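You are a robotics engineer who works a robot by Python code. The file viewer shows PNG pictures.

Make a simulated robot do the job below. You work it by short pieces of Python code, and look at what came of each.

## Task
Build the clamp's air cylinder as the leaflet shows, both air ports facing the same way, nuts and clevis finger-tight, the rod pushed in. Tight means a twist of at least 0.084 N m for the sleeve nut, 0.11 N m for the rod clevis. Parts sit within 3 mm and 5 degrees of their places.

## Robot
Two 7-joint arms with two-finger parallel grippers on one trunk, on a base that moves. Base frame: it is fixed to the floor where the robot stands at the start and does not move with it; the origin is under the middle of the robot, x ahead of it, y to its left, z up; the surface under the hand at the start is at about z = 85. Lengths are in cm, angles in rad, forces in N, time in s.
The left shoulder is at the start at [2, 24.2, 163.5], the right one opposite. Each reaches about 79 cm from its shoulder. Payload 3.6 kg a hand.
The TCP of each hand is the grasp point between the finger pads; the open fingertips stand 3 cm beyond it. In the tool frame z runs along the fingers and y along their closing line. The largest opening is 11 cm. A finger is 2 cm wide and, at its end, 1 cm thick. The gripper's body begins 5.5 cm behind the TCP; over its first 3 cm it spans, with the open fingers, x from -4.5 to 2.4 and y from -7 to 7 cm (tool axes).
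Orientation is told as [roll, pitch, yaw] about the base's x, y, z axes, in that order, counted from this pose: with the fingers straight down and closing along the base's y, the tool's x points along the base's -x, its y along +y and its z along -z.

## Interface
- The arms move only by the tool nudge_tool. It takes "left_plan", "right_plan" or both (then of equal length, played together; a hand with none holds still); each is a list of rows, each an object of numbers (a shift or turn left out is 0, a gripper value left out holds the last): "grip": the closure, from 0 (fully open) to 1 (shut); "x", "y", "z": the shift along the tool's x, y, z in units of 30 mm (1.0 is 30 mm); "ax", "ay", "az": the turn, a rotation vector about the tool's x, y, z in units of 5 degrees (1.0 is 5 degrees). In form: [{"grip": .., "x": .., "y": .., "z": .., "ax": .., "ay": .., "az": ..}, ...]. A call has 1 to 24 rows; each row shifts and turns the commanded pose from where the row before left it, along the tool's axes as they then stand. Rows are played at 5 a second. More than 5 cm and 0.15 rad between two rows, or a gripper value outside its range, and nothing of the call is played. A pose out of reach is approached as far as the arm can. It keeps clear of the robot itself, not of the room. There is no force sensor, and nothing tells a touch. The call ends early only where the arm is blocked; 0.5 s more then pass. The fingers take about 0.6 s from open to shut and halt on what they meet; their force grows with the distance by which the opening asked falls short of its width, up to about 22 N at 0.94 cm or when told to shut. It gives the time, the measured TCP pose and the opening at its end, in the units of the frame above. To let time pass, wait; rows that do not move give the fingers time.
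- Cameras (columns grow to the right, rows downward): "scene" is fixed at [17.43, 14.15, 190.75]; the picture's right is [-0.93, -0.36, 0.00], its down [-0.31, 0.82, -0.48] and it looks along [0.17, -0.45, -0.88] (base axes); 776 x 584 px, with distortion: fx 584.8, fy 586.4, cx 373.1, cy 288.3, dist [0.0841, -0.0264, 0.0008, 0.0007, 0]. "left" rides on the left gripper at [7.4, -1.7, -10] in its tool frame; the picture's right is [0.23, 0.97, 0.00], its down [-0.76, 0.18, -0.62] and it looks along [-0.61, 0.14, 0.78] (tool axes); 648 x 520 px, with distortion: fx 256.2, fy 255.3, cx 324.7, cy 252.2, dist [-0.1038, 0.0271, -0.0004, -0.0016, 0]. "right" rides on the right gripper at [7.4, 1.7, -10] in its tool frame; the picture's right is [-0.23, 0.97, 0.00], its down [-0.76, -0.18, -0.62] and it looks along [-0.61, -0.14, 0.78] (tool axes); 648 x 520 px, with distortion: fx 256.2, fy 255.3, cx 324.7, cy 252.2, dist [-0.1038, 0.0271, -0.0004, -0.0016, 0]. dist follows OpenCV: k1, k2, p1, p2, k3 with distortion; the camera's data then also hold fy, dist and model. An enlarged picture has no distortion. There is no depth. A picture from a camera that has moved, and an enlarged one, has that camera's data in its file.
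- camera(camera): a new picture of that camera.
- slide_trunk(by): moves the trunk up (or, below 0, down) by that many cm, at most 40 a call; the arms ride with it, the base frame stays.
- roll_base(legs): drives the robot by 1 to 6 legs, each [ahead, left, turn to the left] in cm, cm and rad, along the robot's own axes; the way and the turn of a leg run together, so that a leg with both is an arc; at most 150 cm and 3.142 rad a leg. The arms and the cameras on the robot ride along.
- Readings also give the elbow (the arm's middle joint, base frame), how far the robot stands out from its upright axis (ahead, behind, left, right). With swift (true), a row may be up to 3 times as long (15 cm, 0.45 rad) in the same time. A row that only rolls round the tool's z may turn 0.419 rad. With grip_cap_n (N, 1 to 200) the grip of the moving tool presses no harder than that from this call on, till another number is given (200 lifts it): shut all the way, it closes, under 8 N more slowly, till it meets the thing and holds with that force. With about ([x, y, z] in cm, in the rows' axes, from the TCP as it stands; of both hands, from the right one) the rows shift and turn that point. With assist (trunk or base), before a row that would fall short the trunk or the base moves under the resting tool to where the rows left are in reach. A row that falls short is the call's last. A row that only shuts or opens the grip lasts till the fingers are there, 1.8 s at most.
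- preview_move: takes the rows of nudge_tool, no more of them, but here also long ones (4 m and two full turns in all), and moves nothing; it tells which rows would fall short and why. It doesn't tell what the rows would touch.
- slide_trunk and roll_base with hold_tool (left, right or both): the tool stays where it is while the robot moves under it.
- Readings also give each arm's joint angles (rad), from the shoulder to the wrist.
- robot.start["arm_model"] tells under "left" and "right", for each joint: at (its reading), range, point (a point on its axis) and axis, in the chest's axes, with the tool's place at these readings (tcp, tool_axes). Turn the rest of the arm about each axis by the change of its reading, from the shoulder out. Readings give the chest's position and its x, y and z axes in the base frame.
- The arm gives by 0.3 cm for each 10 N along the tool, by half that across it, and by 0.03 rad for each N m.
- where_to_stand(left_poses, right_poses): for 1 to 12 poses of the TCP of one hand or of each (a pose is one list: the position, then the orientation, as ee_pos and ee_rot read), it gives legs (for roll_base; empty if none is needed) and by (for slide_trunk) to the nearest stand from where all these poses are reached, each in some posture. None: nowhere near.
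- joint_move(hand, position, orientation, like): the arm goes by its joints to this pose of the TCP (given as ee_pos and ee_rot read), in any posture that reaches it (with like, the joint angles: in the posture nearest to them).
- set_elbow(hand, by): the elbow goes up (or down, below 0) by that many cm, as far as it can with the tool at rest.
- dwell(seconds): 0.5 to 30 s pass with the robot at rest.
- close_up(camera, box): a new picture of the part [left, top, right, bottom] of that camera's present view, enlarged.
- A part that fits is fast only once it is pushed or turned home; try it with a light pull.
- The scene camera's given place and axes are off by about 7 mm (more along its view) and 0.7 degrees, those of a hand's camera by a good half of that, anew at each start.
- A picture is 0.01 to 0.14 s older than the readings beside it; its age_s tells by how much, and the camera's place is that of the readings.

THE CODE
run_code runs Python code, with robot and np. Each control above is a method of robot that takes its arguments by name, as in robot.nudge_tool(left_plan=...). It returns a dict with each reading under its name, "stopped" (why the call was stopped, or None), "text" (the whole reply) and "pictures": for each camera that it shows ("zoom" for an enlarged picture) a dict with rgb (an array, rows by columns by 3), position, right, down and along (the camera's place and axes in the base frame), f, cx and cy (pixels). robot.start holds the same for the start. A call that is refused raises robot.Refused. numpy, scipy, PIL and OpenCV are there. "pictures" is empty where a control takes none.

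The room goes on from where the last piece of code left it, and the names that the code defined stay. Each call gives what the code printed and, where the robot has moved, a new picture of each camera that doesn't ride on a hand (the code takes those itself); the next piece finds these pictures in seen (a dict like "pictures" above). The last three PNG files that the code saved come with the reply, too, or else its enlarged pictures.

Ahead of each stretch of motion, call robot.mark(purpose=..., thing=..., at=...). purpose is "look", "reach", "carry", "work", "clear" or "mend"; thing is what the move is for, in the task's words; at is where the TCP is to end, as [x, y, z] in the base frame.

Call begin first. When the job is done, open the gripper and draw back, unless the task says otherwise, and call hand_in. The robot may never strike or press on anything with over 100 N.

Request:
begin()

```text
The code runs in /workdir/runs/start0.
t: 0.0
left_ee_pos: [28.25, -3.8, 114.67]
left_ee_rot: [-0.001, -0.001, -0.002]
left_gripper_width: 11.0
left_joint angles: [0.243, -0.072, -0.946, 1.464, 0.843, -2.046, 1.641]
left_elbow: [11.13, 19.46, 133.93]
right_ee_pos: [35.23, -37.04, 125.27]
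right_ee_rot: [0.001, -0.002, -0.001]
right_gripper_width: 10.96
right_joint angles: [0.333, 1.049, -0.641, 1.866, 1.588, -1.798, 1.131]
right_elbow: [9.8, -50.41, 148.09]
trunk travel left (down, up): [-74.8, 1.5]
robot x, y, heading: [0.01, 0.29, -0.004]
stands out: [40.9, 28.7, 30.3, 58.1]
chest position: [0.04, 0.01, 163.46]
chest axes: [[1.0, 0.0, 0.0001], [0.0, 1.0, 0.0002], [-0.0001, -0.0002, 1.0]]
at 0 s; pictures: scene
```

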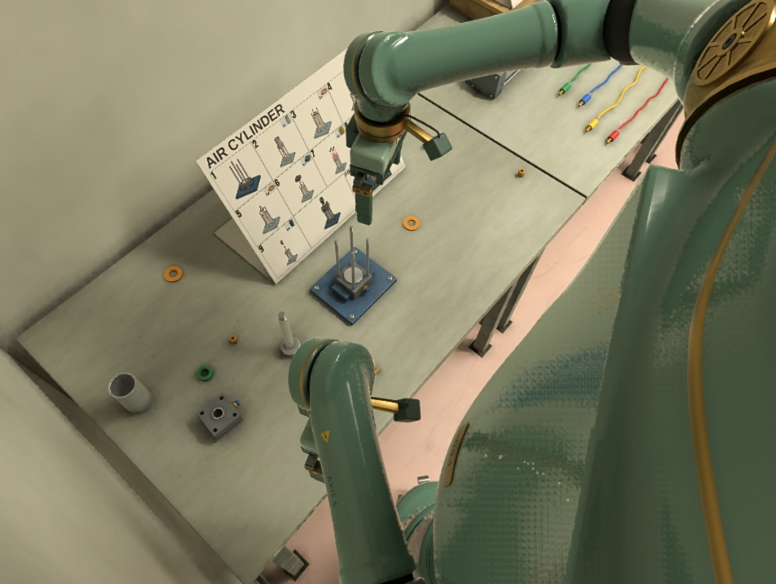

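```python
from PIL import Image
import cv2
def save(p,name):
    Image.fromarray(p['rgb']).save(name)
def zoom(cam,box,name):
    r=robot.close_up(camera=cam,box=box)
    p=r['pictures']['zoom']; save(p,name); print(name,p['rgb'].shape,{k:v for k,v in p.items() if k!='rgb'}); return p
z1=zoom('scene',[190,40,420,290],'a.png')
L=robot.camera(camera='left'); R=robot.camera(camera='right')
print(L['text'])
save(L['pictures']['left'],'l.png'); save(R['pictures']['right'],'r.png')
print({k:v for k,v in R['pictures']['right'].items() if k!='rgb'})
print(robot.start['arm_model'])
print(robot.start.keys())
```

```text
a.png (584, 776, 3) {'position': array([ 17.43,  14.15, 190.75]), 'right': array([-0.9346, -0.3556,  0.    ]), 'down': array([-0.3113,  0.8182, -0.4833]), 'along': array([ 0.1719, -0.4517, -0.8754]), 'f': 1387.0, 'cx': 547.9, 'cy': 579.5, 'age_s': 0.052}
taken
{'position': array([ 27.9 , -35.46, 135.34]), 'right': array([0.2291, 0.9734, 0.    ]), 'down': array([ 0.7615, -0.1792,  0.6229]), 'along': array([ 0.6063, -0.1426, -0.7823]), 'f': 256.2, 'cx': 324.7, 'cy': 252.2, 'fy': 255.3, 'dist': array([-0.1038,  0.0271, -0.0004, -0.0016,  0.    ]), 'model': 'radial', 'age_s': 0.032}
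{'left': {'at': [0.24278, -0.07191, -0.94544, 1.46381, 0.84264, -2.0464, 1.64009], 'range': [[-1.15192, 2.96706], [-0.40143, 2.56563], [-2.56563, 2.56563], [0.03491, 2.51327], [-2.86234, 2.86234], [-2.86234, 2.86234], [-3.00197, 3.00197]], 'point': [[1.96, 17.4, 0.02], [1.96, 24.21, 0.02], [4.2, 23.53, -9.04], [11.06, 19.6, -29.61], [16.9, 12.16, -31.62], [28.19, -3.74, -29.79], [28.19, -3.74, -35.29]], 'axis': [[0.0, -1.0, 0.0002], [0.9706, 0.0001, 0.2406], [-0.24, 0.0721, 0.9681], [-0.797, -0.5839, -0.1541], [-0.5766, 0.8117, -0.0932], [-0.8637, 0.06, 0.5004], [0.0002, 0.0002, 1.0]], 'slides': [False, False, False, False, False, False, False], 'tcp': [28.19, -3.74, -48.79], 'tool_axes': [[-1.0, 0.0, 0.0002], [0.0, 1.0, -0.0002], [-0.0002, -0.0002, -1.0]]}, 'right': {'at': [0.33283, 1.04964, -0.64141, 1.86541, 1.58755, -1.79769, 1.13097], 'range': [[-1.15192, 2.96706], [-0.40143, 2.56563], [-2.56563, 2.56563], [0.03491, 2.51327], [-2.86234, 2.86234], [-2.86234, 2.86234], [-3.00197, 3.00197]], 'point': [[1.96, -17.33, 0.03], [1.96, -24.14, 0.03], [3.48, -32.25, -4.37], [9.74, -50.33, -15.31], [18.72, -47.55, -17.57], [35.16, -37.03, -19.18], [35.16, -37.04, -24.68]], 'axis': [[0.0, -1.0, 0.0002], [-0.945, -0.0001, -0.327], [0.1628, -0.8673, -0.4704], [0.3382, -0.3988, 0.8524], [0.8397, 0.5368, -0.082], [0.783, -0.3694, -0.5005], [-0.0004, -0.0002, -1.0]], 'slides': [False, False, False, False, False, False, False], 'tcp': [35.16, -37.04, -38.18], 'tool_axes': [[-1.0, 0.0009, 0.0004], [0.0009, 1.0, -0.0002], [-0.0004, -0.0002, -1.0]]}}
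dict_keys(['stopped', 'text', 't', 'left_ee_pos', 'left_ee_rot', 'left_gripper_width', 'left_joint angles', 'left_elbow', 'right_ee_pos', 'right_ee_rot', 'right_gripper_width', 'right_joint angles', 'right_elbow', 'trunk travel left (down, up)', 'robot x, y, heading', 'stands out', 'chest position', 'chest axes', 'pictures', 'arm_model'])
at 0 s; pictures: a.png, l.png, r.png
```

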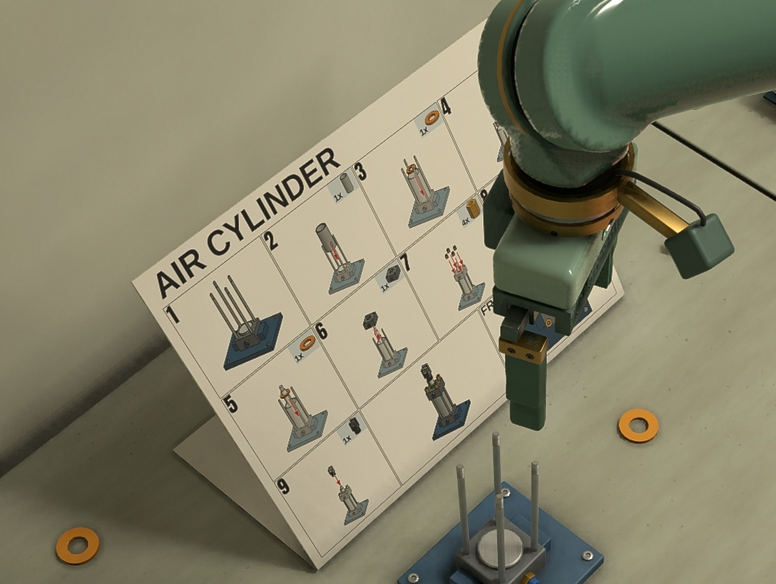

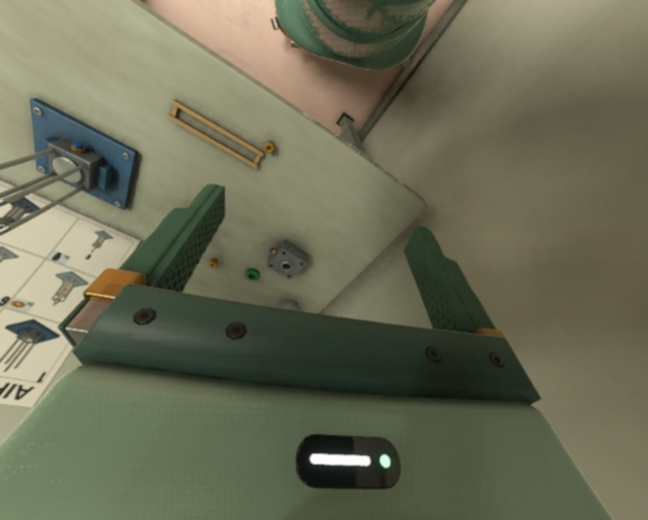

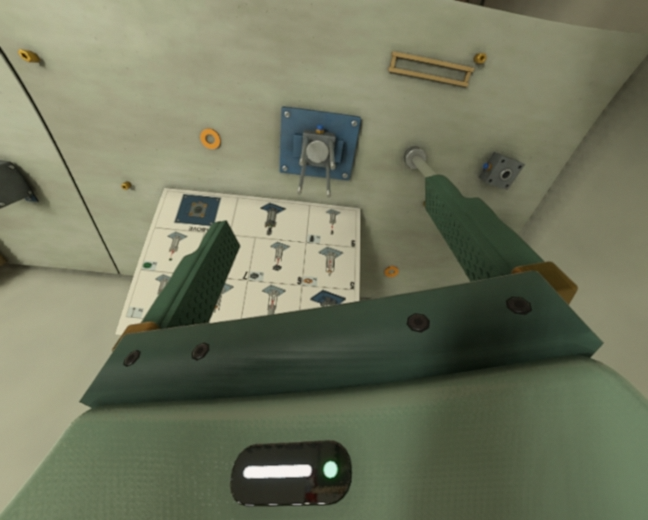

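```python
z=zoom('right',[110,170,370,350],'a.png')
Image.open('a.png').rotate(180).save('a.png')
z=zoom('scene',[200,110,320,230],'b.png')
z=zoom('scene',[270,70,380,180],'c.png')
```

```text
a.png (520, 648, 3) {'position': array([ 27.9 , -35.46, 135.34]), 'right': array([0.2291, 0.9734, 0.    ]), 'down': array([ 0.7615, -0.1792,  0.6229]), 'along': array([ 0.6063, -0.1426, -0.7823]), 'f': 598.1, 'cx': 539.9, 'cy': 239.4, 'age_s': 0.032}
b.png (584, 776, 3) {'position': array([ 17.43,  14.15, 190.75]), 'right': array([-0.9346, -0.3556,  0.    ]), 'down': array([-0.3113,  0.8182, -0.4833]), 'along': array([ 0.1719, -0.4517, -0.8754]), 'f': 2872.6, 'cx': 939.6, 'cy': 867.1, 'age_s': 0.052}
c.png (584, 776, 3) {'position': array([ 17.43,  14.15, 190.75]), 'right': array([-0.9346, -0.3556,  0.    ]), 'down': array([-0.3113,  0.8182, -0.4833]), 'along': array([ 0.1719, -0.4517, -0.8754]), 'f': 3159.4, 'cx': 646.6, 'cy': 1164.5, 'age_s': 0.052}
at 0 s; pictures: a.png, b.png, c.png
```

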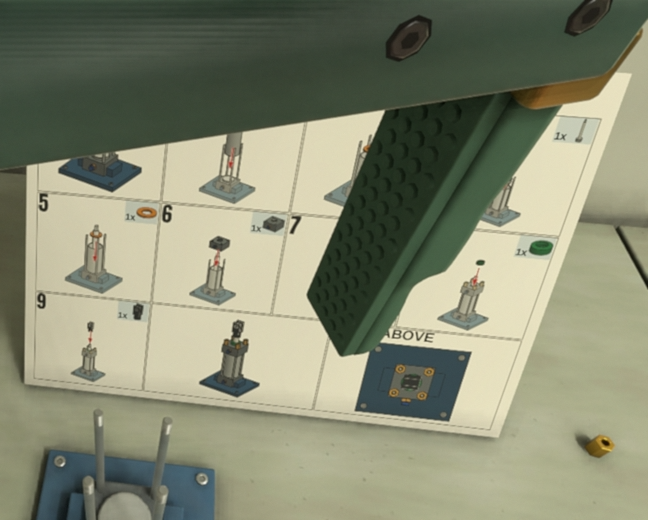

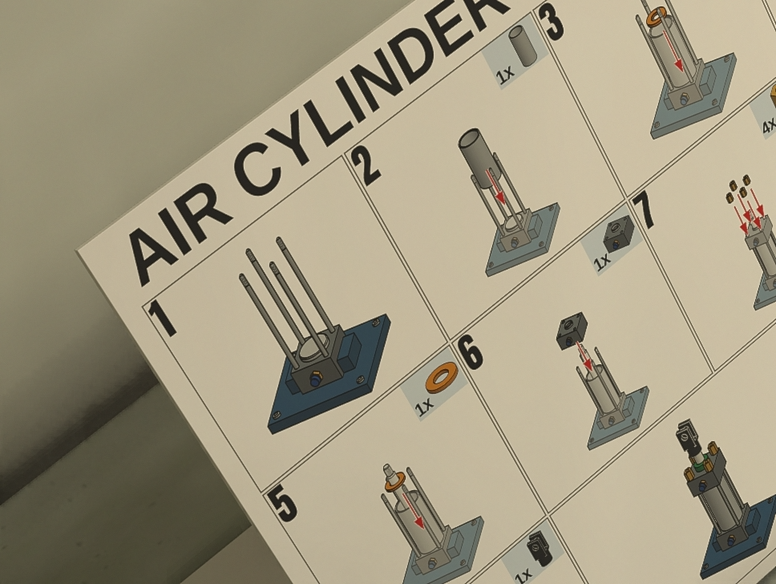

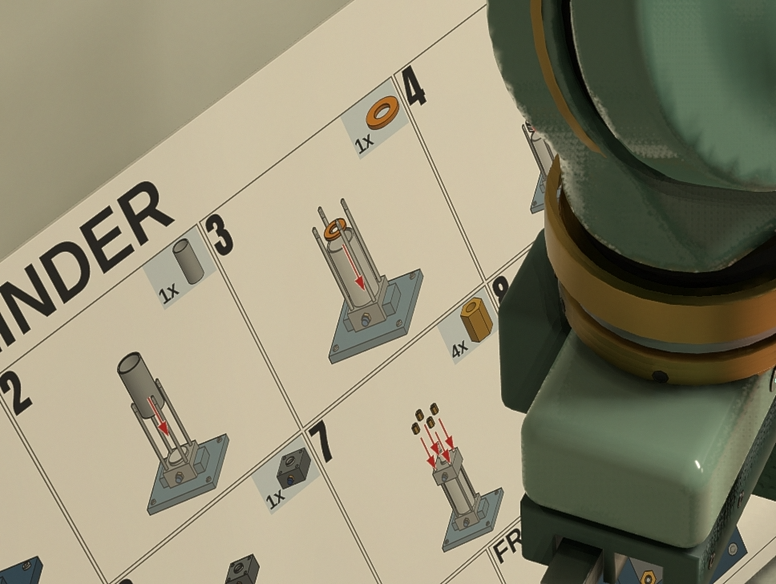

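```python
z=zoom('scene',[255,185,365,285],'a.png')
z=zoom('right',[140,180,250,280],'b.png');Image.open('b.png').rotate(180).save('b.png')
z=zoom('right',[115,255,215,335],'c.png');Image.open('c.png').rotate(180).save('c.png')
```

```text
a.png (584, 776, 3) {'position': array([ 17.43,  14.15, 190.75]), 'right': array([-0.9346, -0.3556,  0.    ]), 'down': array([-0.3113,  0.8182, -0.4833]), 'along': array([ 0.1719, -0.4517, -0.8754]), 'f': 3429.8, 'cx': 757.0, 'cy': 603.0, 'age_s': 0.052}
b.png (520, 648, 3) {'position': array([ 27.9 , -35.46, 135.34]), 'right': array([0.2291, 0.9734, 0.    ]), 'down': array([ 0.7615, -0.1792,  0.6229]), 'along': array([ 0.6063, -0.1426, -0.7823]), 'f': 1256.7, 'cx': 987.0, 'cy': 375.5, 'age_s': 0.032}
c.png (520, 648, 3) {'position': array([ 27.9 , -35.46, 135.34]), 'right': array([0.2291, 0.9734, 0.    ]), 'down': array([ 0.7615, -0.1792,  0.6229]), 'along': array([ 0.6063, -0.1426, -0.7823]), 'f': 1467.5, 'cx': 1286.8, 'cy': -4.2, 'age_s': 0.032}
at 0 s; pictures: a.png, b.png, c.png
```

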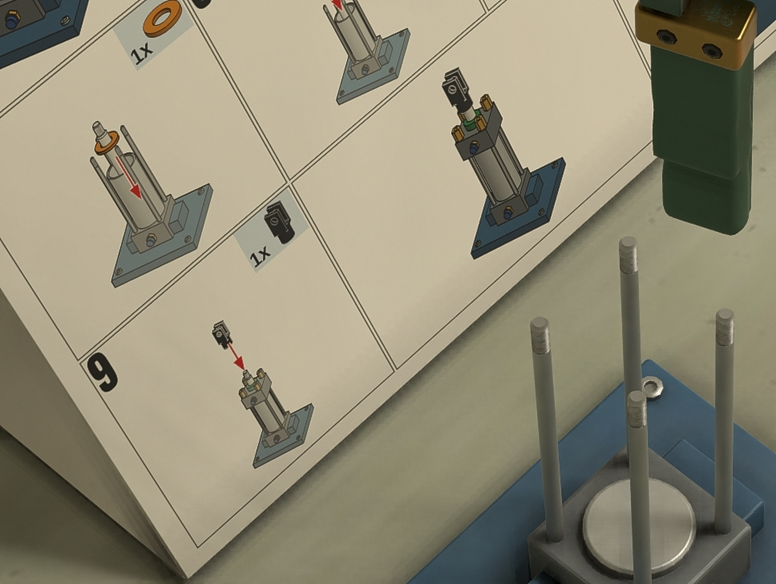

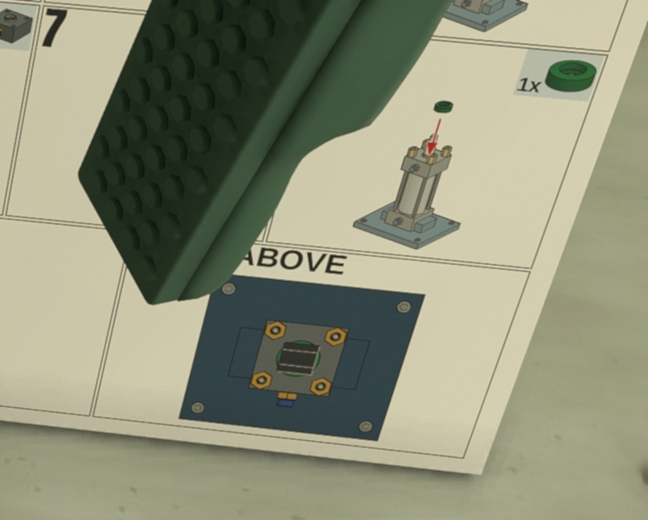

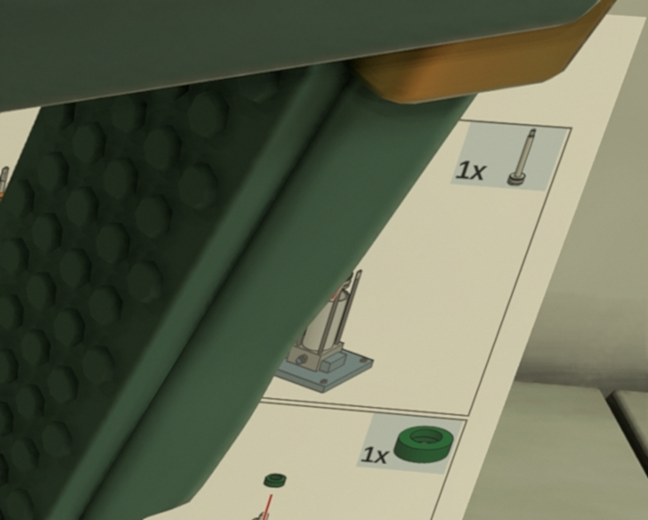

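```python
z=zoom('scene',[290,210,440,330],'a.png')
z=zoom('scene',[90,330,270,465],'b.png')
z=zoom('scene',[240,290,400,410],'c.png')
```

```text
a.png (584, 776, 3) {'position': array([ 17.43,  14.15, 190.75]), 'right': array([-0.9346, -0.3556,  0.    ]), 'down': array([-0.3113,  0.8182, -0.4833]), 'along': array([ 0.1719, -0.4517, -0.8754]), 'f': 2855.0, 'cx': 427.3, 'cy': 380.8, 'age_s': 0.052}
b.png (584, 776, 3) {'position': array([ 17.43,  14.15, 190.75]), 'right': array([-0.9346, -0.3556,  0.    ]), 'down': array([-0.3113,  0.8182, -0.4833]), 'along': array([ 0.1719, -0.4517, -0.8754]), 'f': 2553.6, 'cx': 1218.5, 'cy': -178.2, 'age_s': 0.052}
c.png (584, 776, 3) {'position': array([ 17.43,  14.15, 190.75]), 'right': array([-0.9346, -0.3556,  0.    ]), 'down': array([-0.3113,  0.8182, -0.4833]), 'along': array([ 0.1719, -0.4517, -0.8754]), 'f': 2844.8, 'cx': 644.9, 'cy': -6.4, 'age_s': 0.052}
at 0 s; pictures: a.png, b.png, c.png
```

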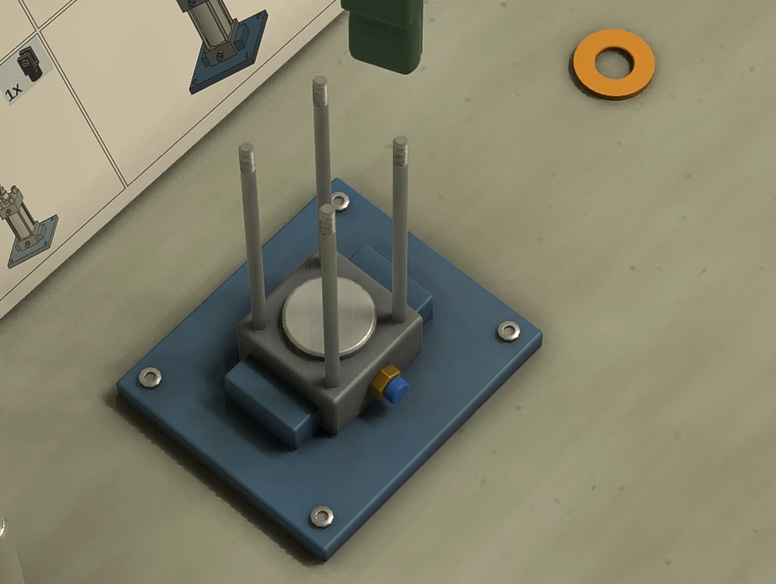

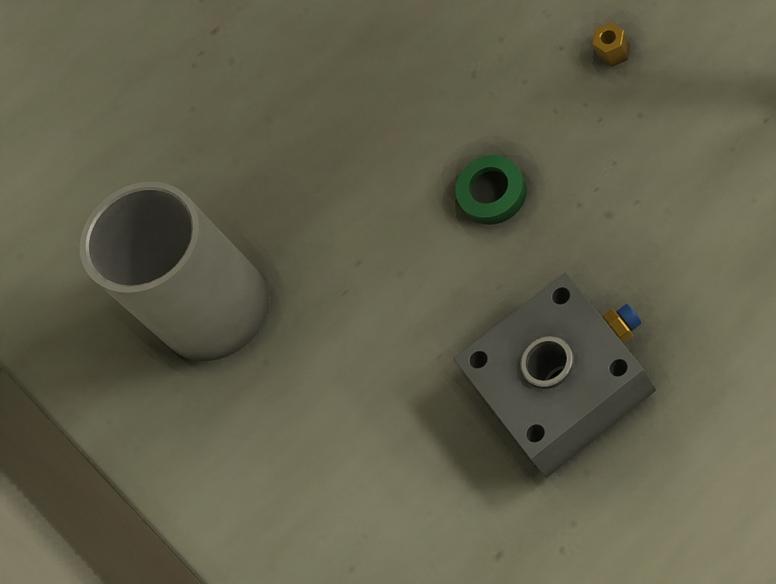

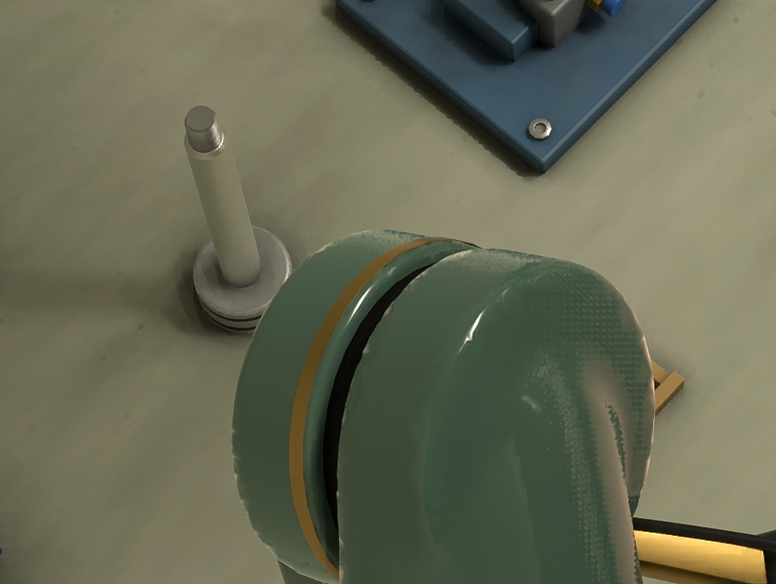

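```python
z=zoom('right',[370,20,550,200],'a.png')
z=zoom('left',[150,80,350,320],'b.png')
z=zoom('right',[0,20,240,240],'c.png')
```

```text
a.png (520, 648, 3) {'position': array([ 27.9 , -35.46, 135.34]), 'right': array([0.2291, 0.9734, 0.    ]), 'down': array([ 0.7615, -0.1792,  0.6229]), 'along': array([ 0.6063, -0.1426, -0.7823]), 'f': 645.1, 'cx': -50.5, 'cy': 652.5, 'age_s': 0.032}
b.png (520, 648, 3) {'position': array([ 20.96,  -5.56, 124.66]), 'right': array([-0.2263,  0.974 , -0.0014]), 'down': array([0.7618, 0.1779, 0.6228]), 'along': array([ 0.6069,  0.1399, -0.7824]), 'f': 514.2, 'cx': 486.6, 'cy': 375.6, 'age_s': 0.054}
c.png (520, 648, 3) {'position': array([ 27.9 , -35.46, 135.34]), 'right': array([0.2291, 0.9734, 0.    ]), 'down': array([ 0.7615, -0.1792,  0.6229]), 'along': array([ 0.6063, -0.1426, -0.7823]), 'f': 543.7, 'cx': 794.3, 'cy': 545.9, 'age_s': 0.032}
at 0 s; pictures: a.png, b.png, c.png
```

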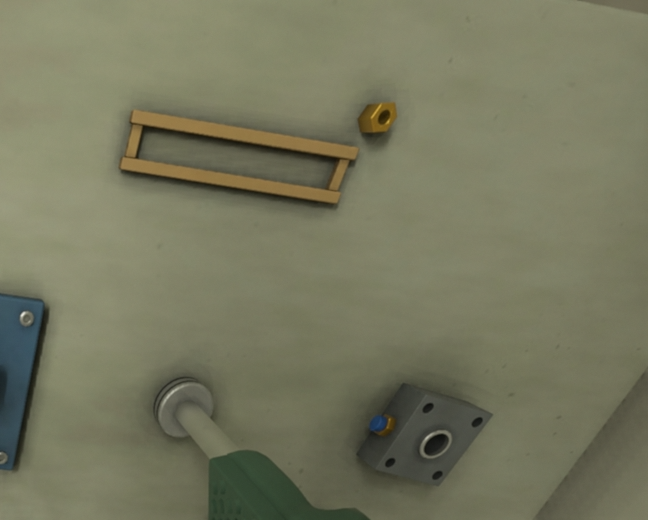

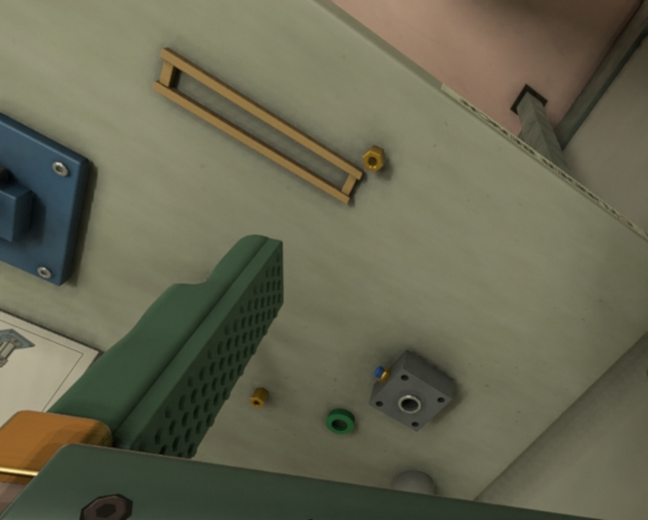

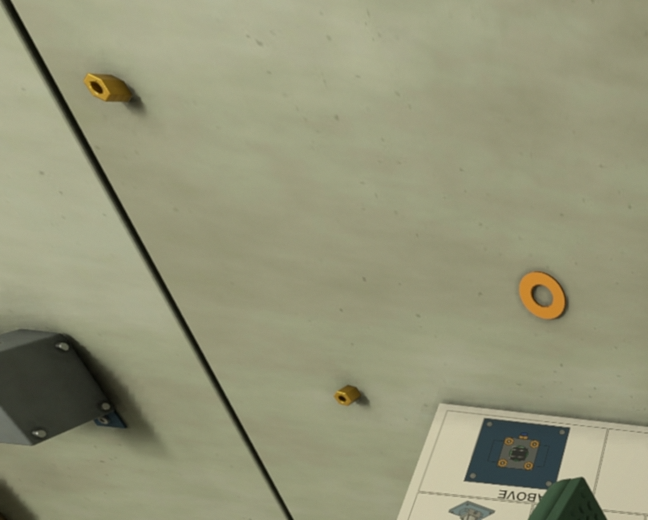

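```python
z=zoom('scene',[380,0,700,240],'a.png')
z=zoom('scene',[0,200,300,425],'b.png')
z=zoom('scene',[130,380,430,584],'c.png')
```

```text
a.png (584, 776, 3) {'position': array([ 17.43,  14.15, 190.75]), 'right': array([-0.9346, -0.3556,  0.    ]), 'down': array([-0.3113,  0.8182, -0.4833]), 'along': array([ 0.1719, -0.4517, -0.8754]), 'f': 1449.1, 'cx': -15.8, 'cy': 700.5, 'age_s': 0.052}
b.png (584, 776, 3) {'position': array([ 17.43,  14.15, 190.75]), 'right': array([-0.9346, -0.3556,  0.    ]), 'down': array([-0.3113,  0.8182, -0.4833]), 'along': array([ 0.1719, -0.4517, -0.8754]), 'f': 1528.1, 'cx': 957.3, 'cy': 229.4, 'age_s': 0.052}
c.png (584, 776, 3) {'position': array([ 17.43,  14.15, 190.75]), 'right': array([-0.9346, -0.3556,  0.    ]), 'down': array([-0.3113,  0.8182, -0.4833]), 'along': array([ 0.1719, -0.4517, -0.8754]), 'f': 1531.4, 'cx': 627.4, 'cy': -189.5, 'age_s': 0.052}
at 0 s; pictures: a.png, b.png, c.png
```

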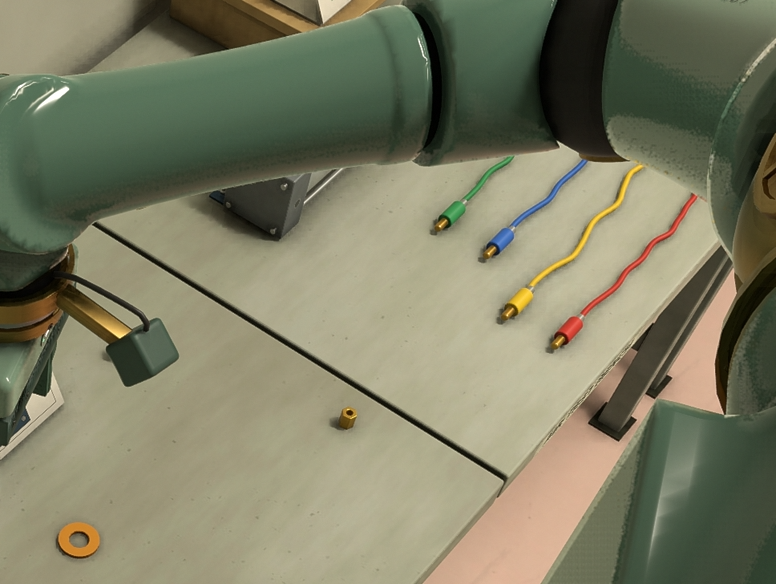

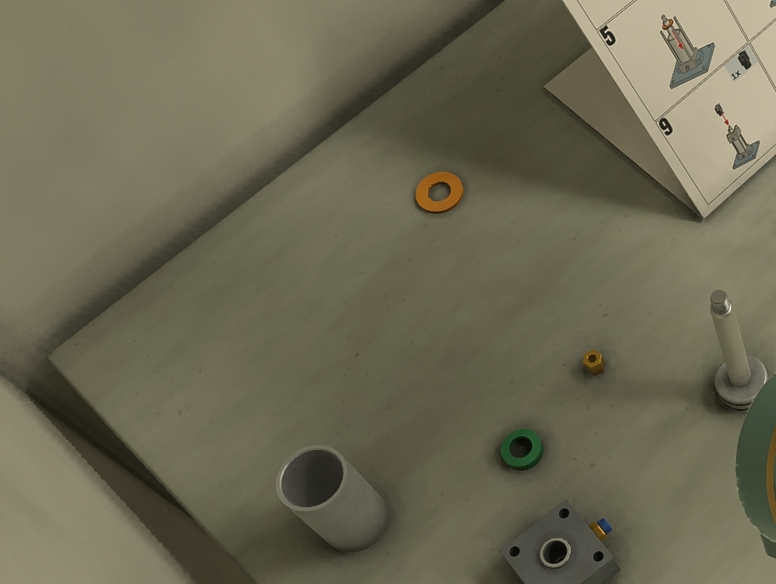

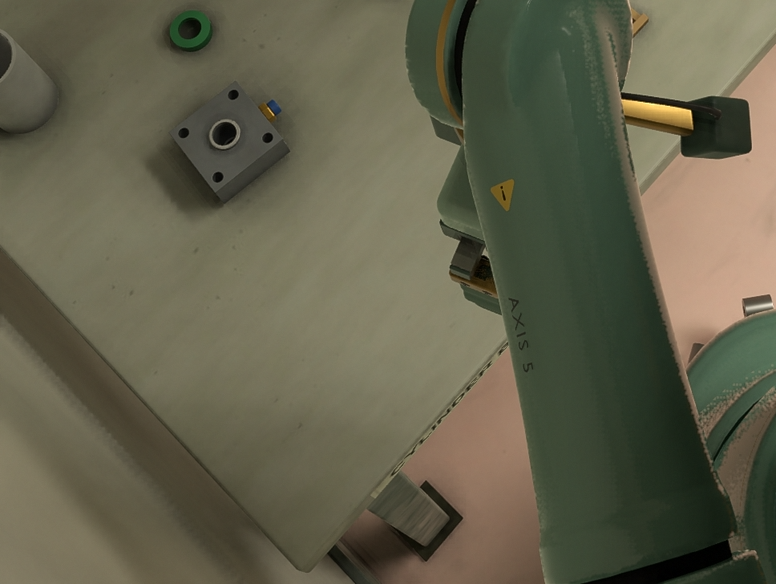

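```python
from scipy.spatial.transform import Rotation as Rot
def K_of(p):
    return np.array([[p['f'],0,p['cx']],[0,p.get('fy',p['f']),p['cy']],[0,0,1.]]), np.array(p.get('dist',np.zeros(5)),float)
def Rc(p): return np.array([p['right'],p['down'],p['along']],float)
def proj(p,X):
    X=np.atleast_2d(np.array(X,float)); K,d=K_of(p)
    c=(X-p['position'])@Rc(p).T
    x=c[:,0]/c[:,2]; y=c[:,1]/c[:,2]; r2=x*x+y*y
    k=1+d[0]*r2+d[1]*r2**2+d[4]*r2**3
    xd=x*k+2*d[2]*x*y+d[3]*(r2+2*x*x); yd=y*k+d[2]*(r2+2*y*y)+2*d[3]*x*y
    return np.c_[K[0,0]*xd+K[0,2],K[1,1]*yd+K[1,2]]
def ray(p,uv):
    K,d=K_of(p)
    n=cv2.undistortPointsIter(np.array([[uv]],float),K,d,None,None,(cv2.TERM_CRITERIA_COUNT|cv2.TERM_CRITERIA_EPS,50,1e-9))[0,0]
    v=Rc(p).T@np.array([n[0],n[1],1]); return v/np.linalg.norm(v)
def onz(p,uv,z):
    v=ray(p,uv); o=np.array(p['position']); return o+v*(z-o[2])/v[2]
def tri(obs):
    A=np.zeros((3,3));b=np.zeros(3)
    for p,uv in obs:
        v=ray(p,uv);M=np.eye(3)-np.outer(v,v);A+=M;b+=M@p['position']
    X=np.linalg.solve(A,b)
    return X,[float(np.linalg.norm(np.cross(X-p['position'],ray(p,uv)))) for p,uv in obs]
def ortho(p,z,x0,x1,y0,y1,s):
    xs=np.arange(x1,x0,-1/s); ys=np.arange(y1,y0,-1/s)
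    Y,X=np.meshgrid(ys,xs); P=np.c_[X.ravel(),Y.ravel(),np.full(X.size,z)]
    uv=proj(p,P).astype(np.float32)
    c=(P-p['position'])@Rc(p).T
    bad=(c[:,2]<=0)|(np.hypot(c[:,0],c[:,1])/np.abs(c[:,2])>2.2); uv[bad]=-10
    return cv2.remap(p['rgb'],uv[:,0].reshape(X.shape),uv[:,1].reshape(X.shape),cv2.INTER_CUBIC)
S0=robot.camera(camera='scene')['pictures']['scene']; L0=L['pictures']['left']; R0=R['pictures']['right']
print({k:v for k,v in S0.items() if k!='rgb'})
for n,p in (('a',S0),('b',L0),('c',R0)):
    Image.fromarray(ortho(p,85,0,100,-100,40,7)).save(n+'.png')
print('ringR',tri([(S0,(411.5,222.5)),(R0,(210,139))]))
print('ringL',tri([(S0,(173,273)),(R0,(391,271))]))
print('head',tri([(S0,(218,413)),(R0,(505.5,174)),(L0,(286,266))]))
print('nut',tri([(S0,(521,171)),(R0,(23,54))]))
```

```text
{'position': array([ 17.43,  14.15, 190.75]), 'right': array([-0.9346, -0.3556,  0.    ]), 'down': array([-0.3113,  0.8182, -0.4833]), 'along': array([ 0.1719, -0.4517, -0.8754]), 'f': 584.8, 'cx': 373.1, 'cy': 288.3, 'fy': 586.4, 'dist': array([ 0.0841, -0.0264,  0.0008,  0.0007,  0.    ]), 'model': 'radial', 'age_s': 0.052}
ringR (array([ 35.961226  , -60.73263993,  82.37268032]), [0.6769278172810783, 0.6769278172810693])
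ringL (array([ 78.13177203, -28.86513129,  84.68187277]), [0.40273168303557705, 0.40273168303554874])
head (array([53.39420023, -5.20216191, 89.1591283 ]), [0.5989159330049605, 0.5849928847129479, 0.2613154196962564])
nut (array([ 17.420396  , -73.50261284,  94.41023601]), [0.5514263104311554, 0.5514263104311601])
at 0 s; pictures: a.png, b.png, c.png
```

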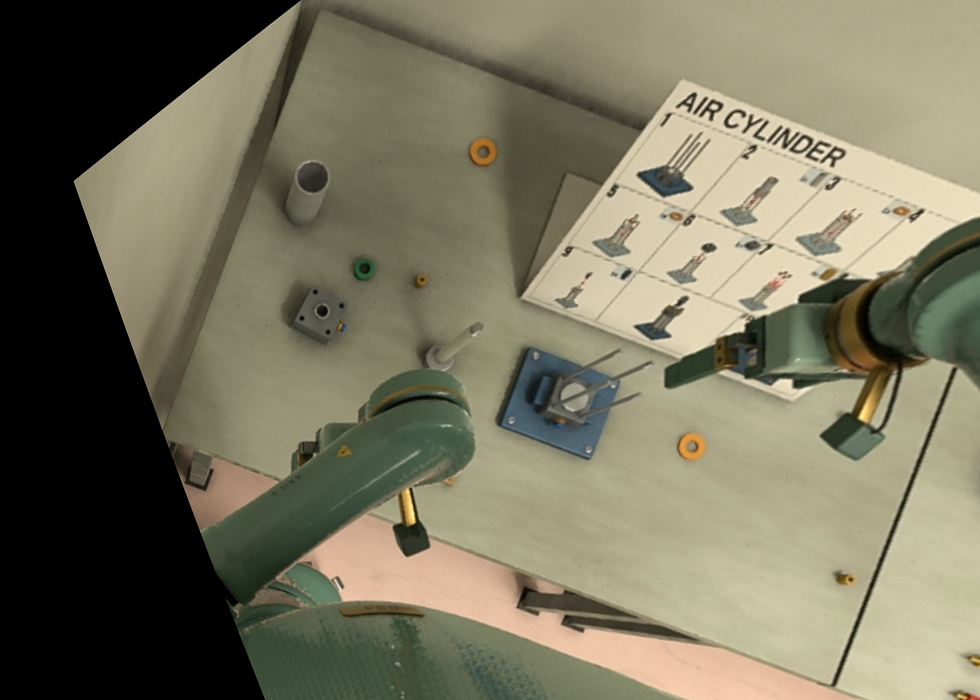

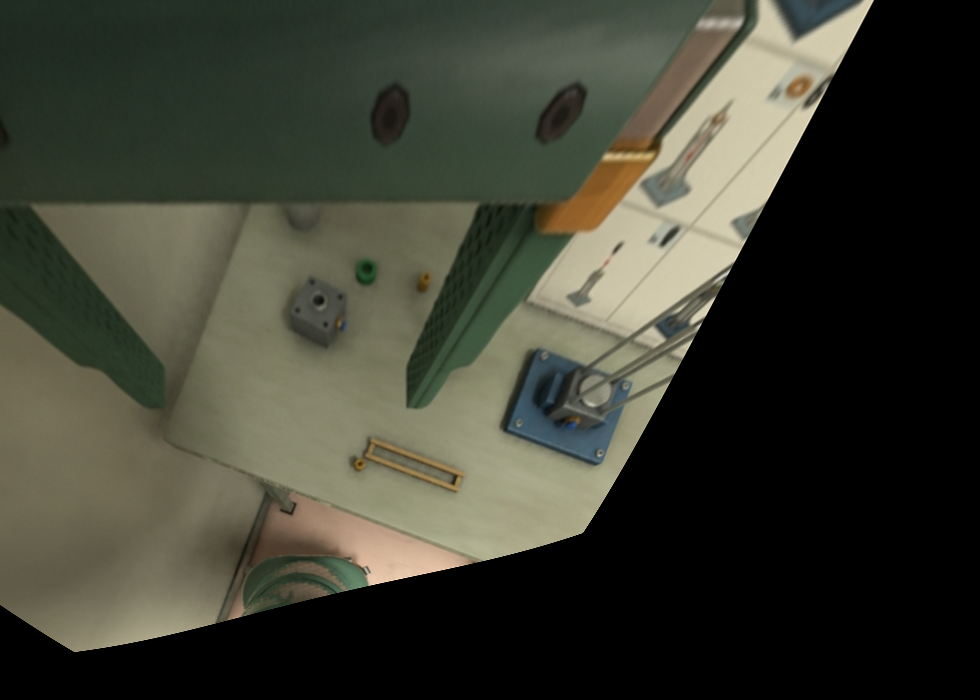

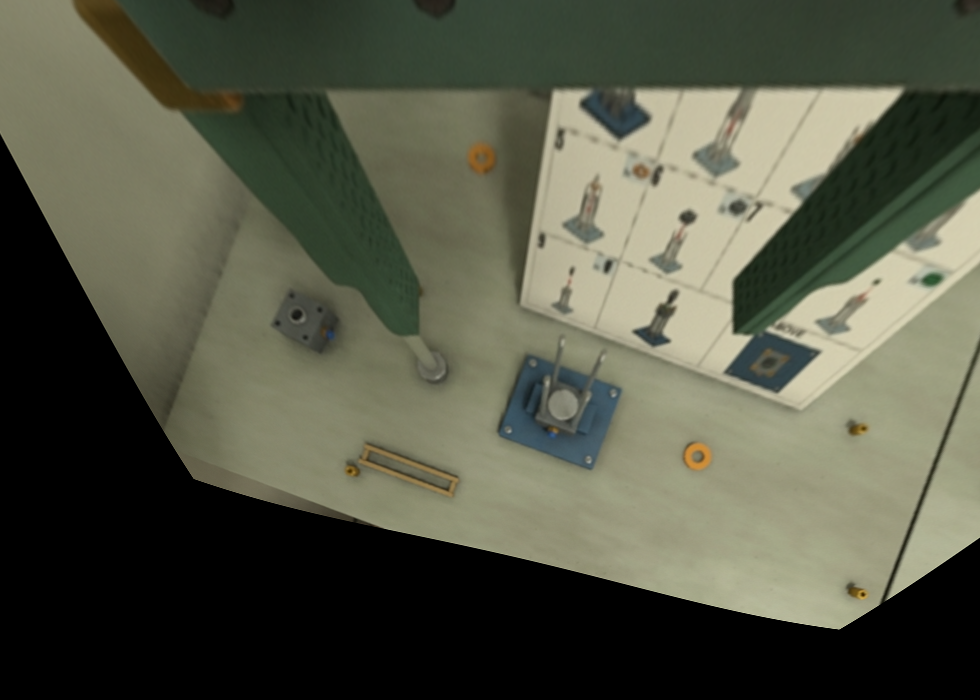

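```python
z=zoom('right',[0,160,200,340],'a.png')
z=zoom('right',[330,220,450,320],'b.png')
z=zoom('scene',[370,60,490,180],'c.png')
```

```text
a.png (520, 648, 3) {'position': array([ 27.9 , -35.46, 135.34]), 'right': array([0.2291, 0.9734, 0.    ]), 'down': array([ 0.7615, -0.1792,  0.6229]), 'along': array([ 0.6063, -0.1426, -0.7823]), 'f': 667.7, 'cx': 956.3, 'cy': 265.4, 'age_s': 0.032}
b.png (520, 648, 3) {'position': array([ 27.9 , -35.46, 135.34]), 'right': array([0.2291, 0.9734, 0.    ]), 'down': array([ 0.7615, -0.1792,  0.6229]), 'along': array([ 0.6063, -0.1426, -0.7823]), 'f': 1284.9, 'cx': -14.8, 'cy': 166.4, 'age_s': 0.032}
c.png (584, 776, 3) {'position': array([ 17.43,  14.15, 190.75]), 'right': array([-0.9346, -0.3556,  0.    ]), 'down': array([-0.3113,  0.8182, -0.4833]), 'along': array([ 0.1719, -0.4517, -0.8754]), 'f': 2896.3, 'cx': 108.1, 'cy': 1115.3, 'age_s': 0.052}
at 0 s; pictures: a.png, b.png, c.png
```

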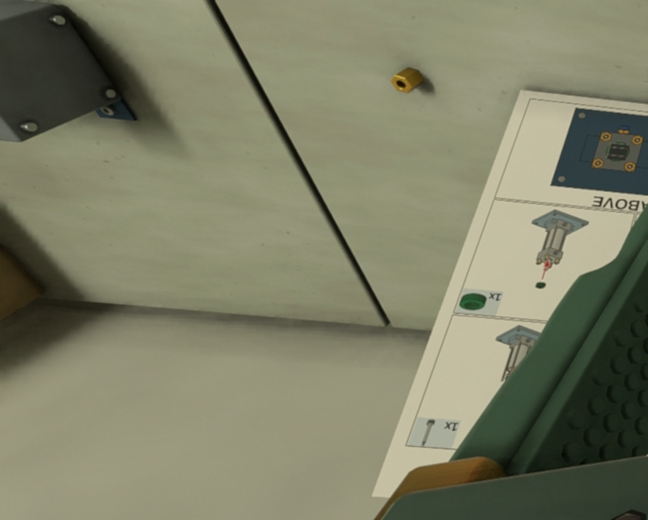

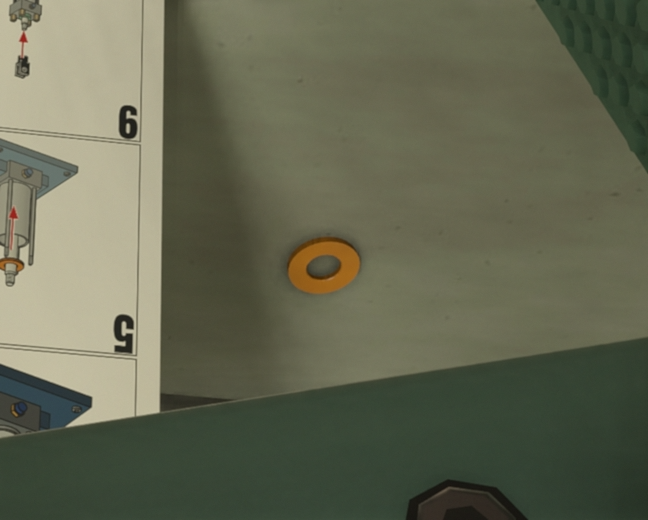

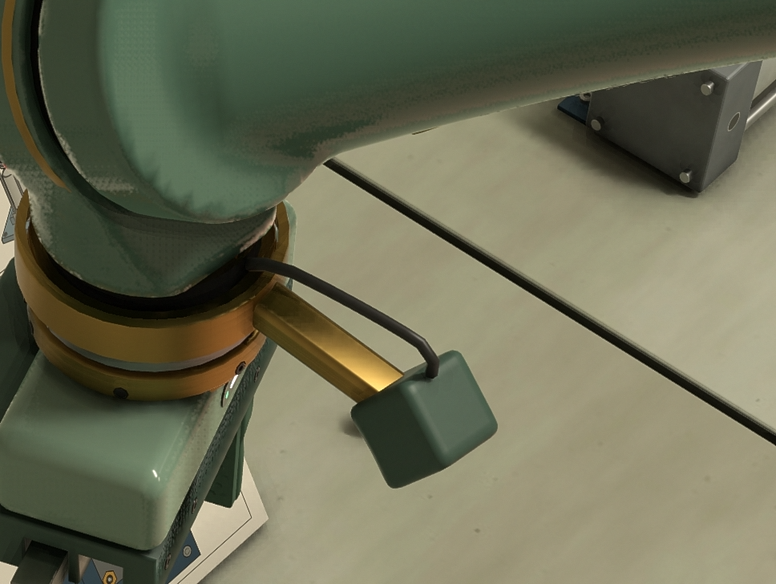

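```python
yw=-0.35
def w(**k):
    try:
        r=robot.where_to_stand(**k); print({a:b for a,b in r.items() if a not in('pictures',)})
    except robot.Refused as e: print('ref',e)
w(left_poses=[[70,-3,94,0,0,yw]])
w(left_poses=[[78,-29,88,0,0,yw]])
w(right_poses=[[78,-29,88,0,0,yw]])
w(left_poses=[[70,-3,94,0,0,yw],[42.5,-40,116,0,0,yw],[42.5,-40,100,0,0,yw]])
w(left_poses=[[70,-3,94,0,0,yw],[42.5,-40,116,0,0,yw],[42.5,-40,100,0,0,yw],[78,-29,88,0,0,yw]],right_poses=[[42.5,-40,116,0,0,yw],[39,-82,88,0,0,yw],[17,-81,88,0,0,yw]])
w(right_poses=[[70,-3,94,0,0,yw],[42.5,-40,116,0,0,yw],[42.5,-40,100,0,0,yw],[78,-29,88,0,0,yw]])
r=robot.preview_move(left_plan=[dict(x=-41.75/3,y=0.8/3,z=20/3)]); print(r['text'])
r=robot.preview_move(right_plan=[dict(x=-43/3,y=8/3,z=37/3)]); print(r['text'])
```

```text
{'stopped': None, 'text': 'legs: [[15.0, -7.5, 0.0], [0.0, 0.0, -0.262]]\nby: -40.0', 'legs': [[15.0, -7.5, 0.0], [0.0, 0.0, -0.262]], 'by': -40.0}
{'stopped': None, 'text': 'legs: [[7.5, -15.0, 0.0], [0.0, 0.0, -1.047]]\nby: -50.0', 'legs': [[7.5, -15.0, 0.0], [0.0, 0.0, -1.047]], 'by': -50.0}
{'stopped': None, 'text': 'legs: [[15.0, -7.5, 0.0], [0.0, 0.0, 0.524]]\nby: -40.0', 'legs': [[15.0, -7.5, 0.0], [0.0, 0.0, 0.524]], 'by': -40.0}
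{'stopped': None, 'text': 'legs: [[7.5, -15.0, 0.0], [0.0, 0.0, -0.524]]\nby: -40.0', 'legs': [[7.5, -15.0, 0.0], [0.0, 0.0, -0.524]], 'by': -40.0}
{'stopped': None, 'text': 'legs: [[7.5, -37.5, 0.0], [0.0, 0.0, -0.524]]\nby: -40.0', 'legs': [[7.5, -37.5, 0.0], [0.0, 0.0, -0.524]], 'by': -40.0}
{'stopped': None, 'text': 'legs: [[7.5, 0.0, 0.0], [0.0, 0.0, 0.524]]\nby: -50.0', 'legs': [[7.5, 0.0, 0.0], [0.0, 0.0, 0.524]], 'by': -50.0}
left hand would fall short: row 1 (row 1: the arm would meet the robot's body; short by 33.6 cm and 0.0 rad; no clear posture reaches the last pose from here; it does with the base 30.0 cm ahead and 0.0 to the left and the trunk moved by -30.0; with assist the robot looks for a place from which the rows are in reach)
right hand would fall short: row 1 (row 1: the arm is stretched; short by 35.8 cm and 0.0 rad; no clear posture reaches the last pose from here; it does with the base 30.0 cm ahead and 0.0 to the left and the trunk moved by -30.0; with assist the robot looks for a place from which the rows are in reach)
at 0 s; pictures: scene
```

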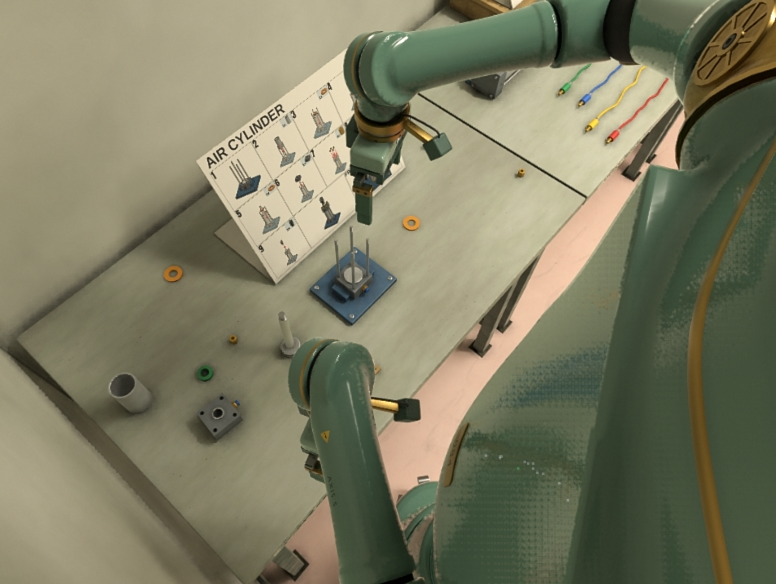

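```python
z1=zoom('left',[230,0,480,160],'a.png')
z2=zoom('scene',[360,420,560,584],'b.png')
z3=zoom('scene',[430,220,630,400],'c.png')
```

```text
a.png (520, 648, 3) {'position': array([ 20.96,  -5.56, 124.66]), 'right': array([-0.2263,  0.974 , -0.0014]), 'down': array([0.7618, 0.1779, 0.6228]), 'along': array([ 0.6069,  0.1399, -0.7824]), 'f': 600.8, 'cx': 242.0, 'cy': 698.9, 'age_s': 0.054}
b.png (584, 776, 3) {'position': array([ 17.43,  14.15, 190.75]), 'right': array([-0.9346, -0.3556,  0.    ]), 'down': array([-0.3113,  0.8182, -0.4833]), 'along': array([ 0.1719, -0.4517, -0.8754]), 'f': 2140.6, 'cx': 74.1, 'cy': -474.4, 'age_s': 0.052}
c.png (584, 776, 3) {'position': array([ 17.43,  14.15, 190.75]), 'right': array([-0.9346, -0.3556,  0.    ]), 'down': array([-0.3113,  0.8182, -0.4833]), 'along': array([ 0.1719, -0.4517, -0.8754]), 'f': 1907.7, 'cx': -116.9, 'cy': 221.6, 'age_s': 0.052}
at 0 s; pictures: a.png, b.png, c.png
```

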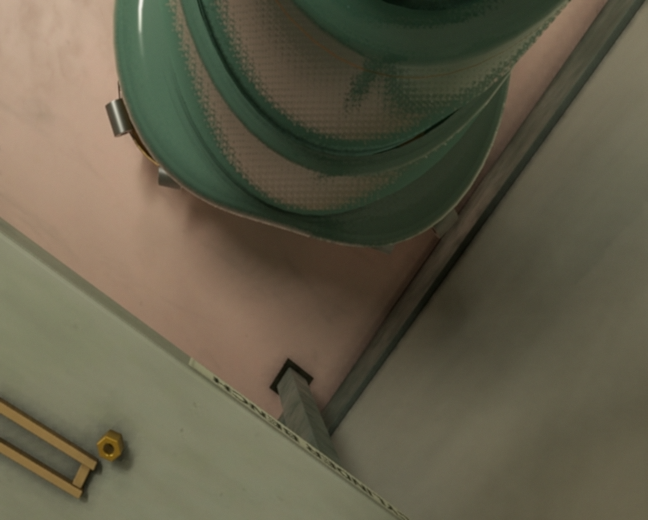

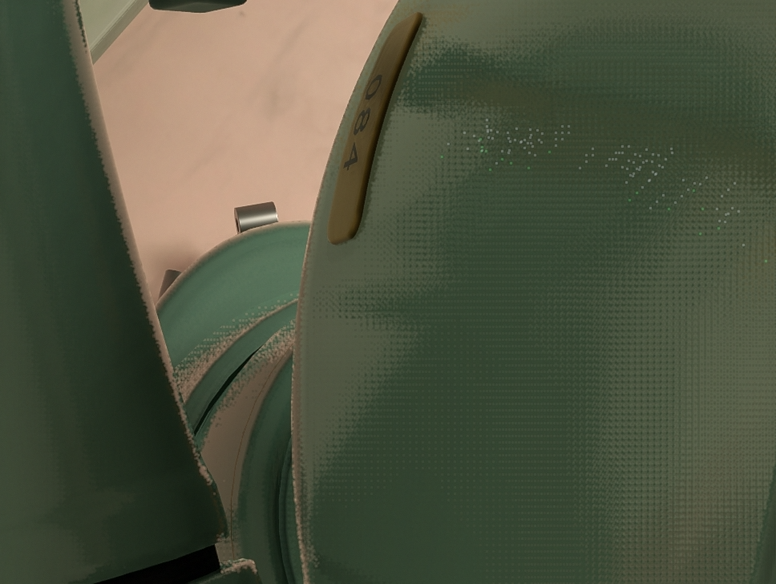

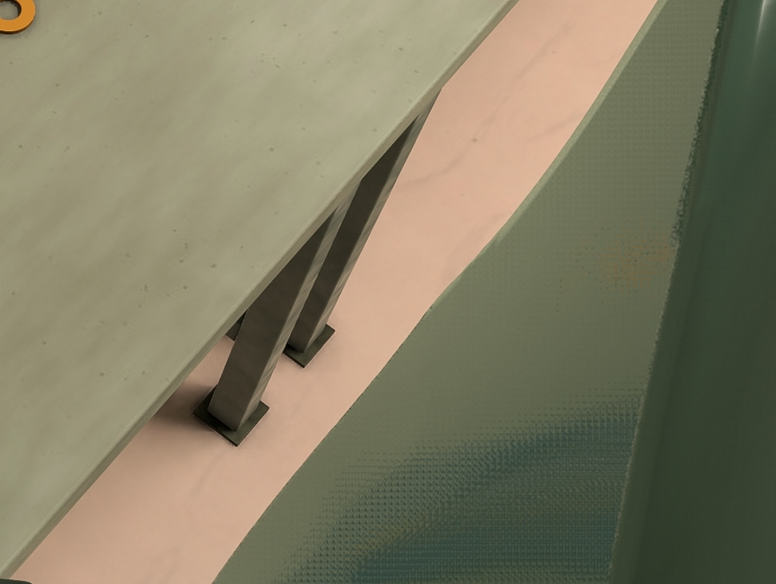

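```python
import pickle
DB={}
def zoom_at(cam,X,half,name=None,key=None):
    full=robot.camera(camera=cam)['pictures'][cam]
    uv=proj(full,X)[0]; H,W=full['rgb'].shape[:2]
    hw=half; hh=half*H/W
    u=min(max(uv[0],hw),W-hw); v=min(max(uv[1],hh),H-hh)
    p=robot.close_up(camera=cam,box=[int(round(u-hw)),int(round(v-hh)),int(round(u+hw)),int(round(v+hh))])['pictures']['zoom']
    p=dict(p); p['cam']=cam
    if name: save(p,name)
    if key: DB[key]=p
    return p
FX=np.array([42.5,-40,90.])
zoom_at('scene',FX+[0,0,1],66,'a.png','S_fix')
zoom_at('right',FX+[0,-0.5,1],62,'b.png','R0_fix')
zoom_at('left',FX+[0,0,0],75,'c.png','L0_fix')
for k in DB: print(k,{a:b for a,b in DB[k].items() if a!='rgb'})
```

```text
S_fix {'position': array([ 17.43,  14.15, 190.75]), 'right': array([-0.9346, -0.3556,  0.    ]), 'down': array([-0.3113,  0.8182, -0.4833]), 'along': array([ 0.1719, -0.4517, -0.8754]), 'f': 3443.5, 'cx': 511.8, 'cy': 407.8, 'age_s': 0.052, 'cam': 'scene'}
R0_fix {'position': array([ 27.9 , -35.46, 135.34]), 'right': array([0.2291, 0.9734, 0.    ]), 'down': array([ 0.7615, -0.1792,  0.6229]), 'along': array([ 0.6063, -0.1426, -0.7823]), 'f': 1276.9, 'cx': 368.3, 'cy': 716.2, 'age_s': 0.032, 'cam': 'right'}
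L0_fix {'position': array([ 20.96,  -5.56, 124.66]), 'right': array([-0.2263,  0.974 , -0.0014]), 'down': array([0.7618, 0.1779, 0.6228]), 'along': array([ 0.6069,  0.1399, -0.7824]), 'f': 946.3, 'cx': 1321.7, 'cy': 562.4, 'age_s': 0.054, 'cam': 'left'}
at 0 s; pictures: a.png, b.png, c.png
```

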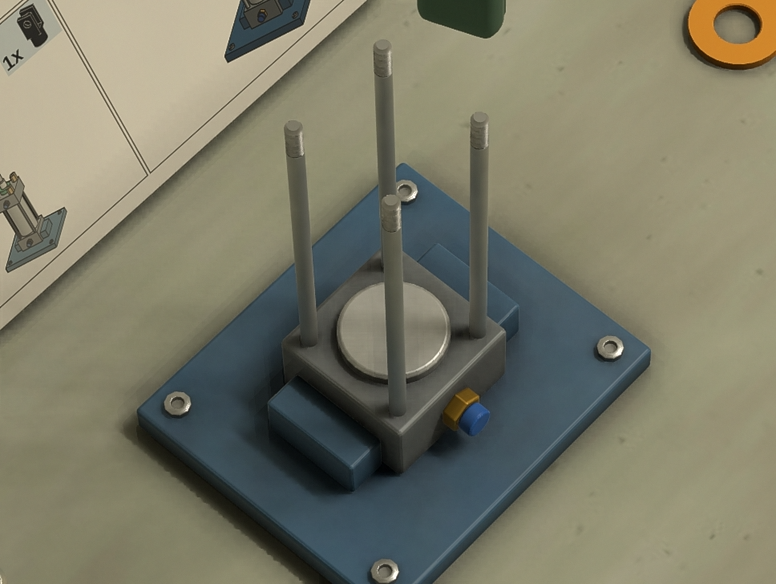

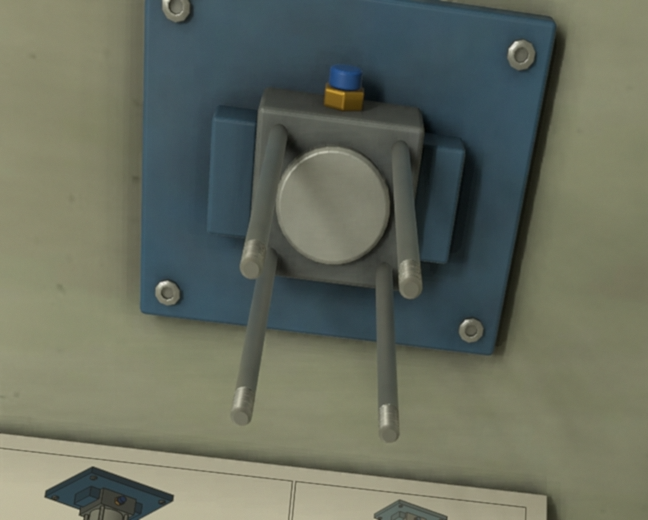

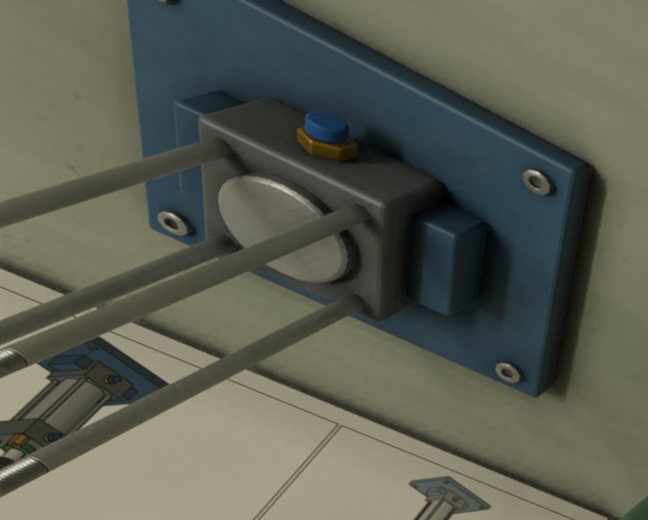

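```python
zoom_at('scene',[54,-5,88],65,'a.png','S_head')
zoom_at('right',[53,-7,88],55,'b.png','R0_head')
zoom_at('left',[57,-9,87],60,'c.png','L0_head')
```

```text
at 0 s; pictures: a.png, b.png, c.png
```

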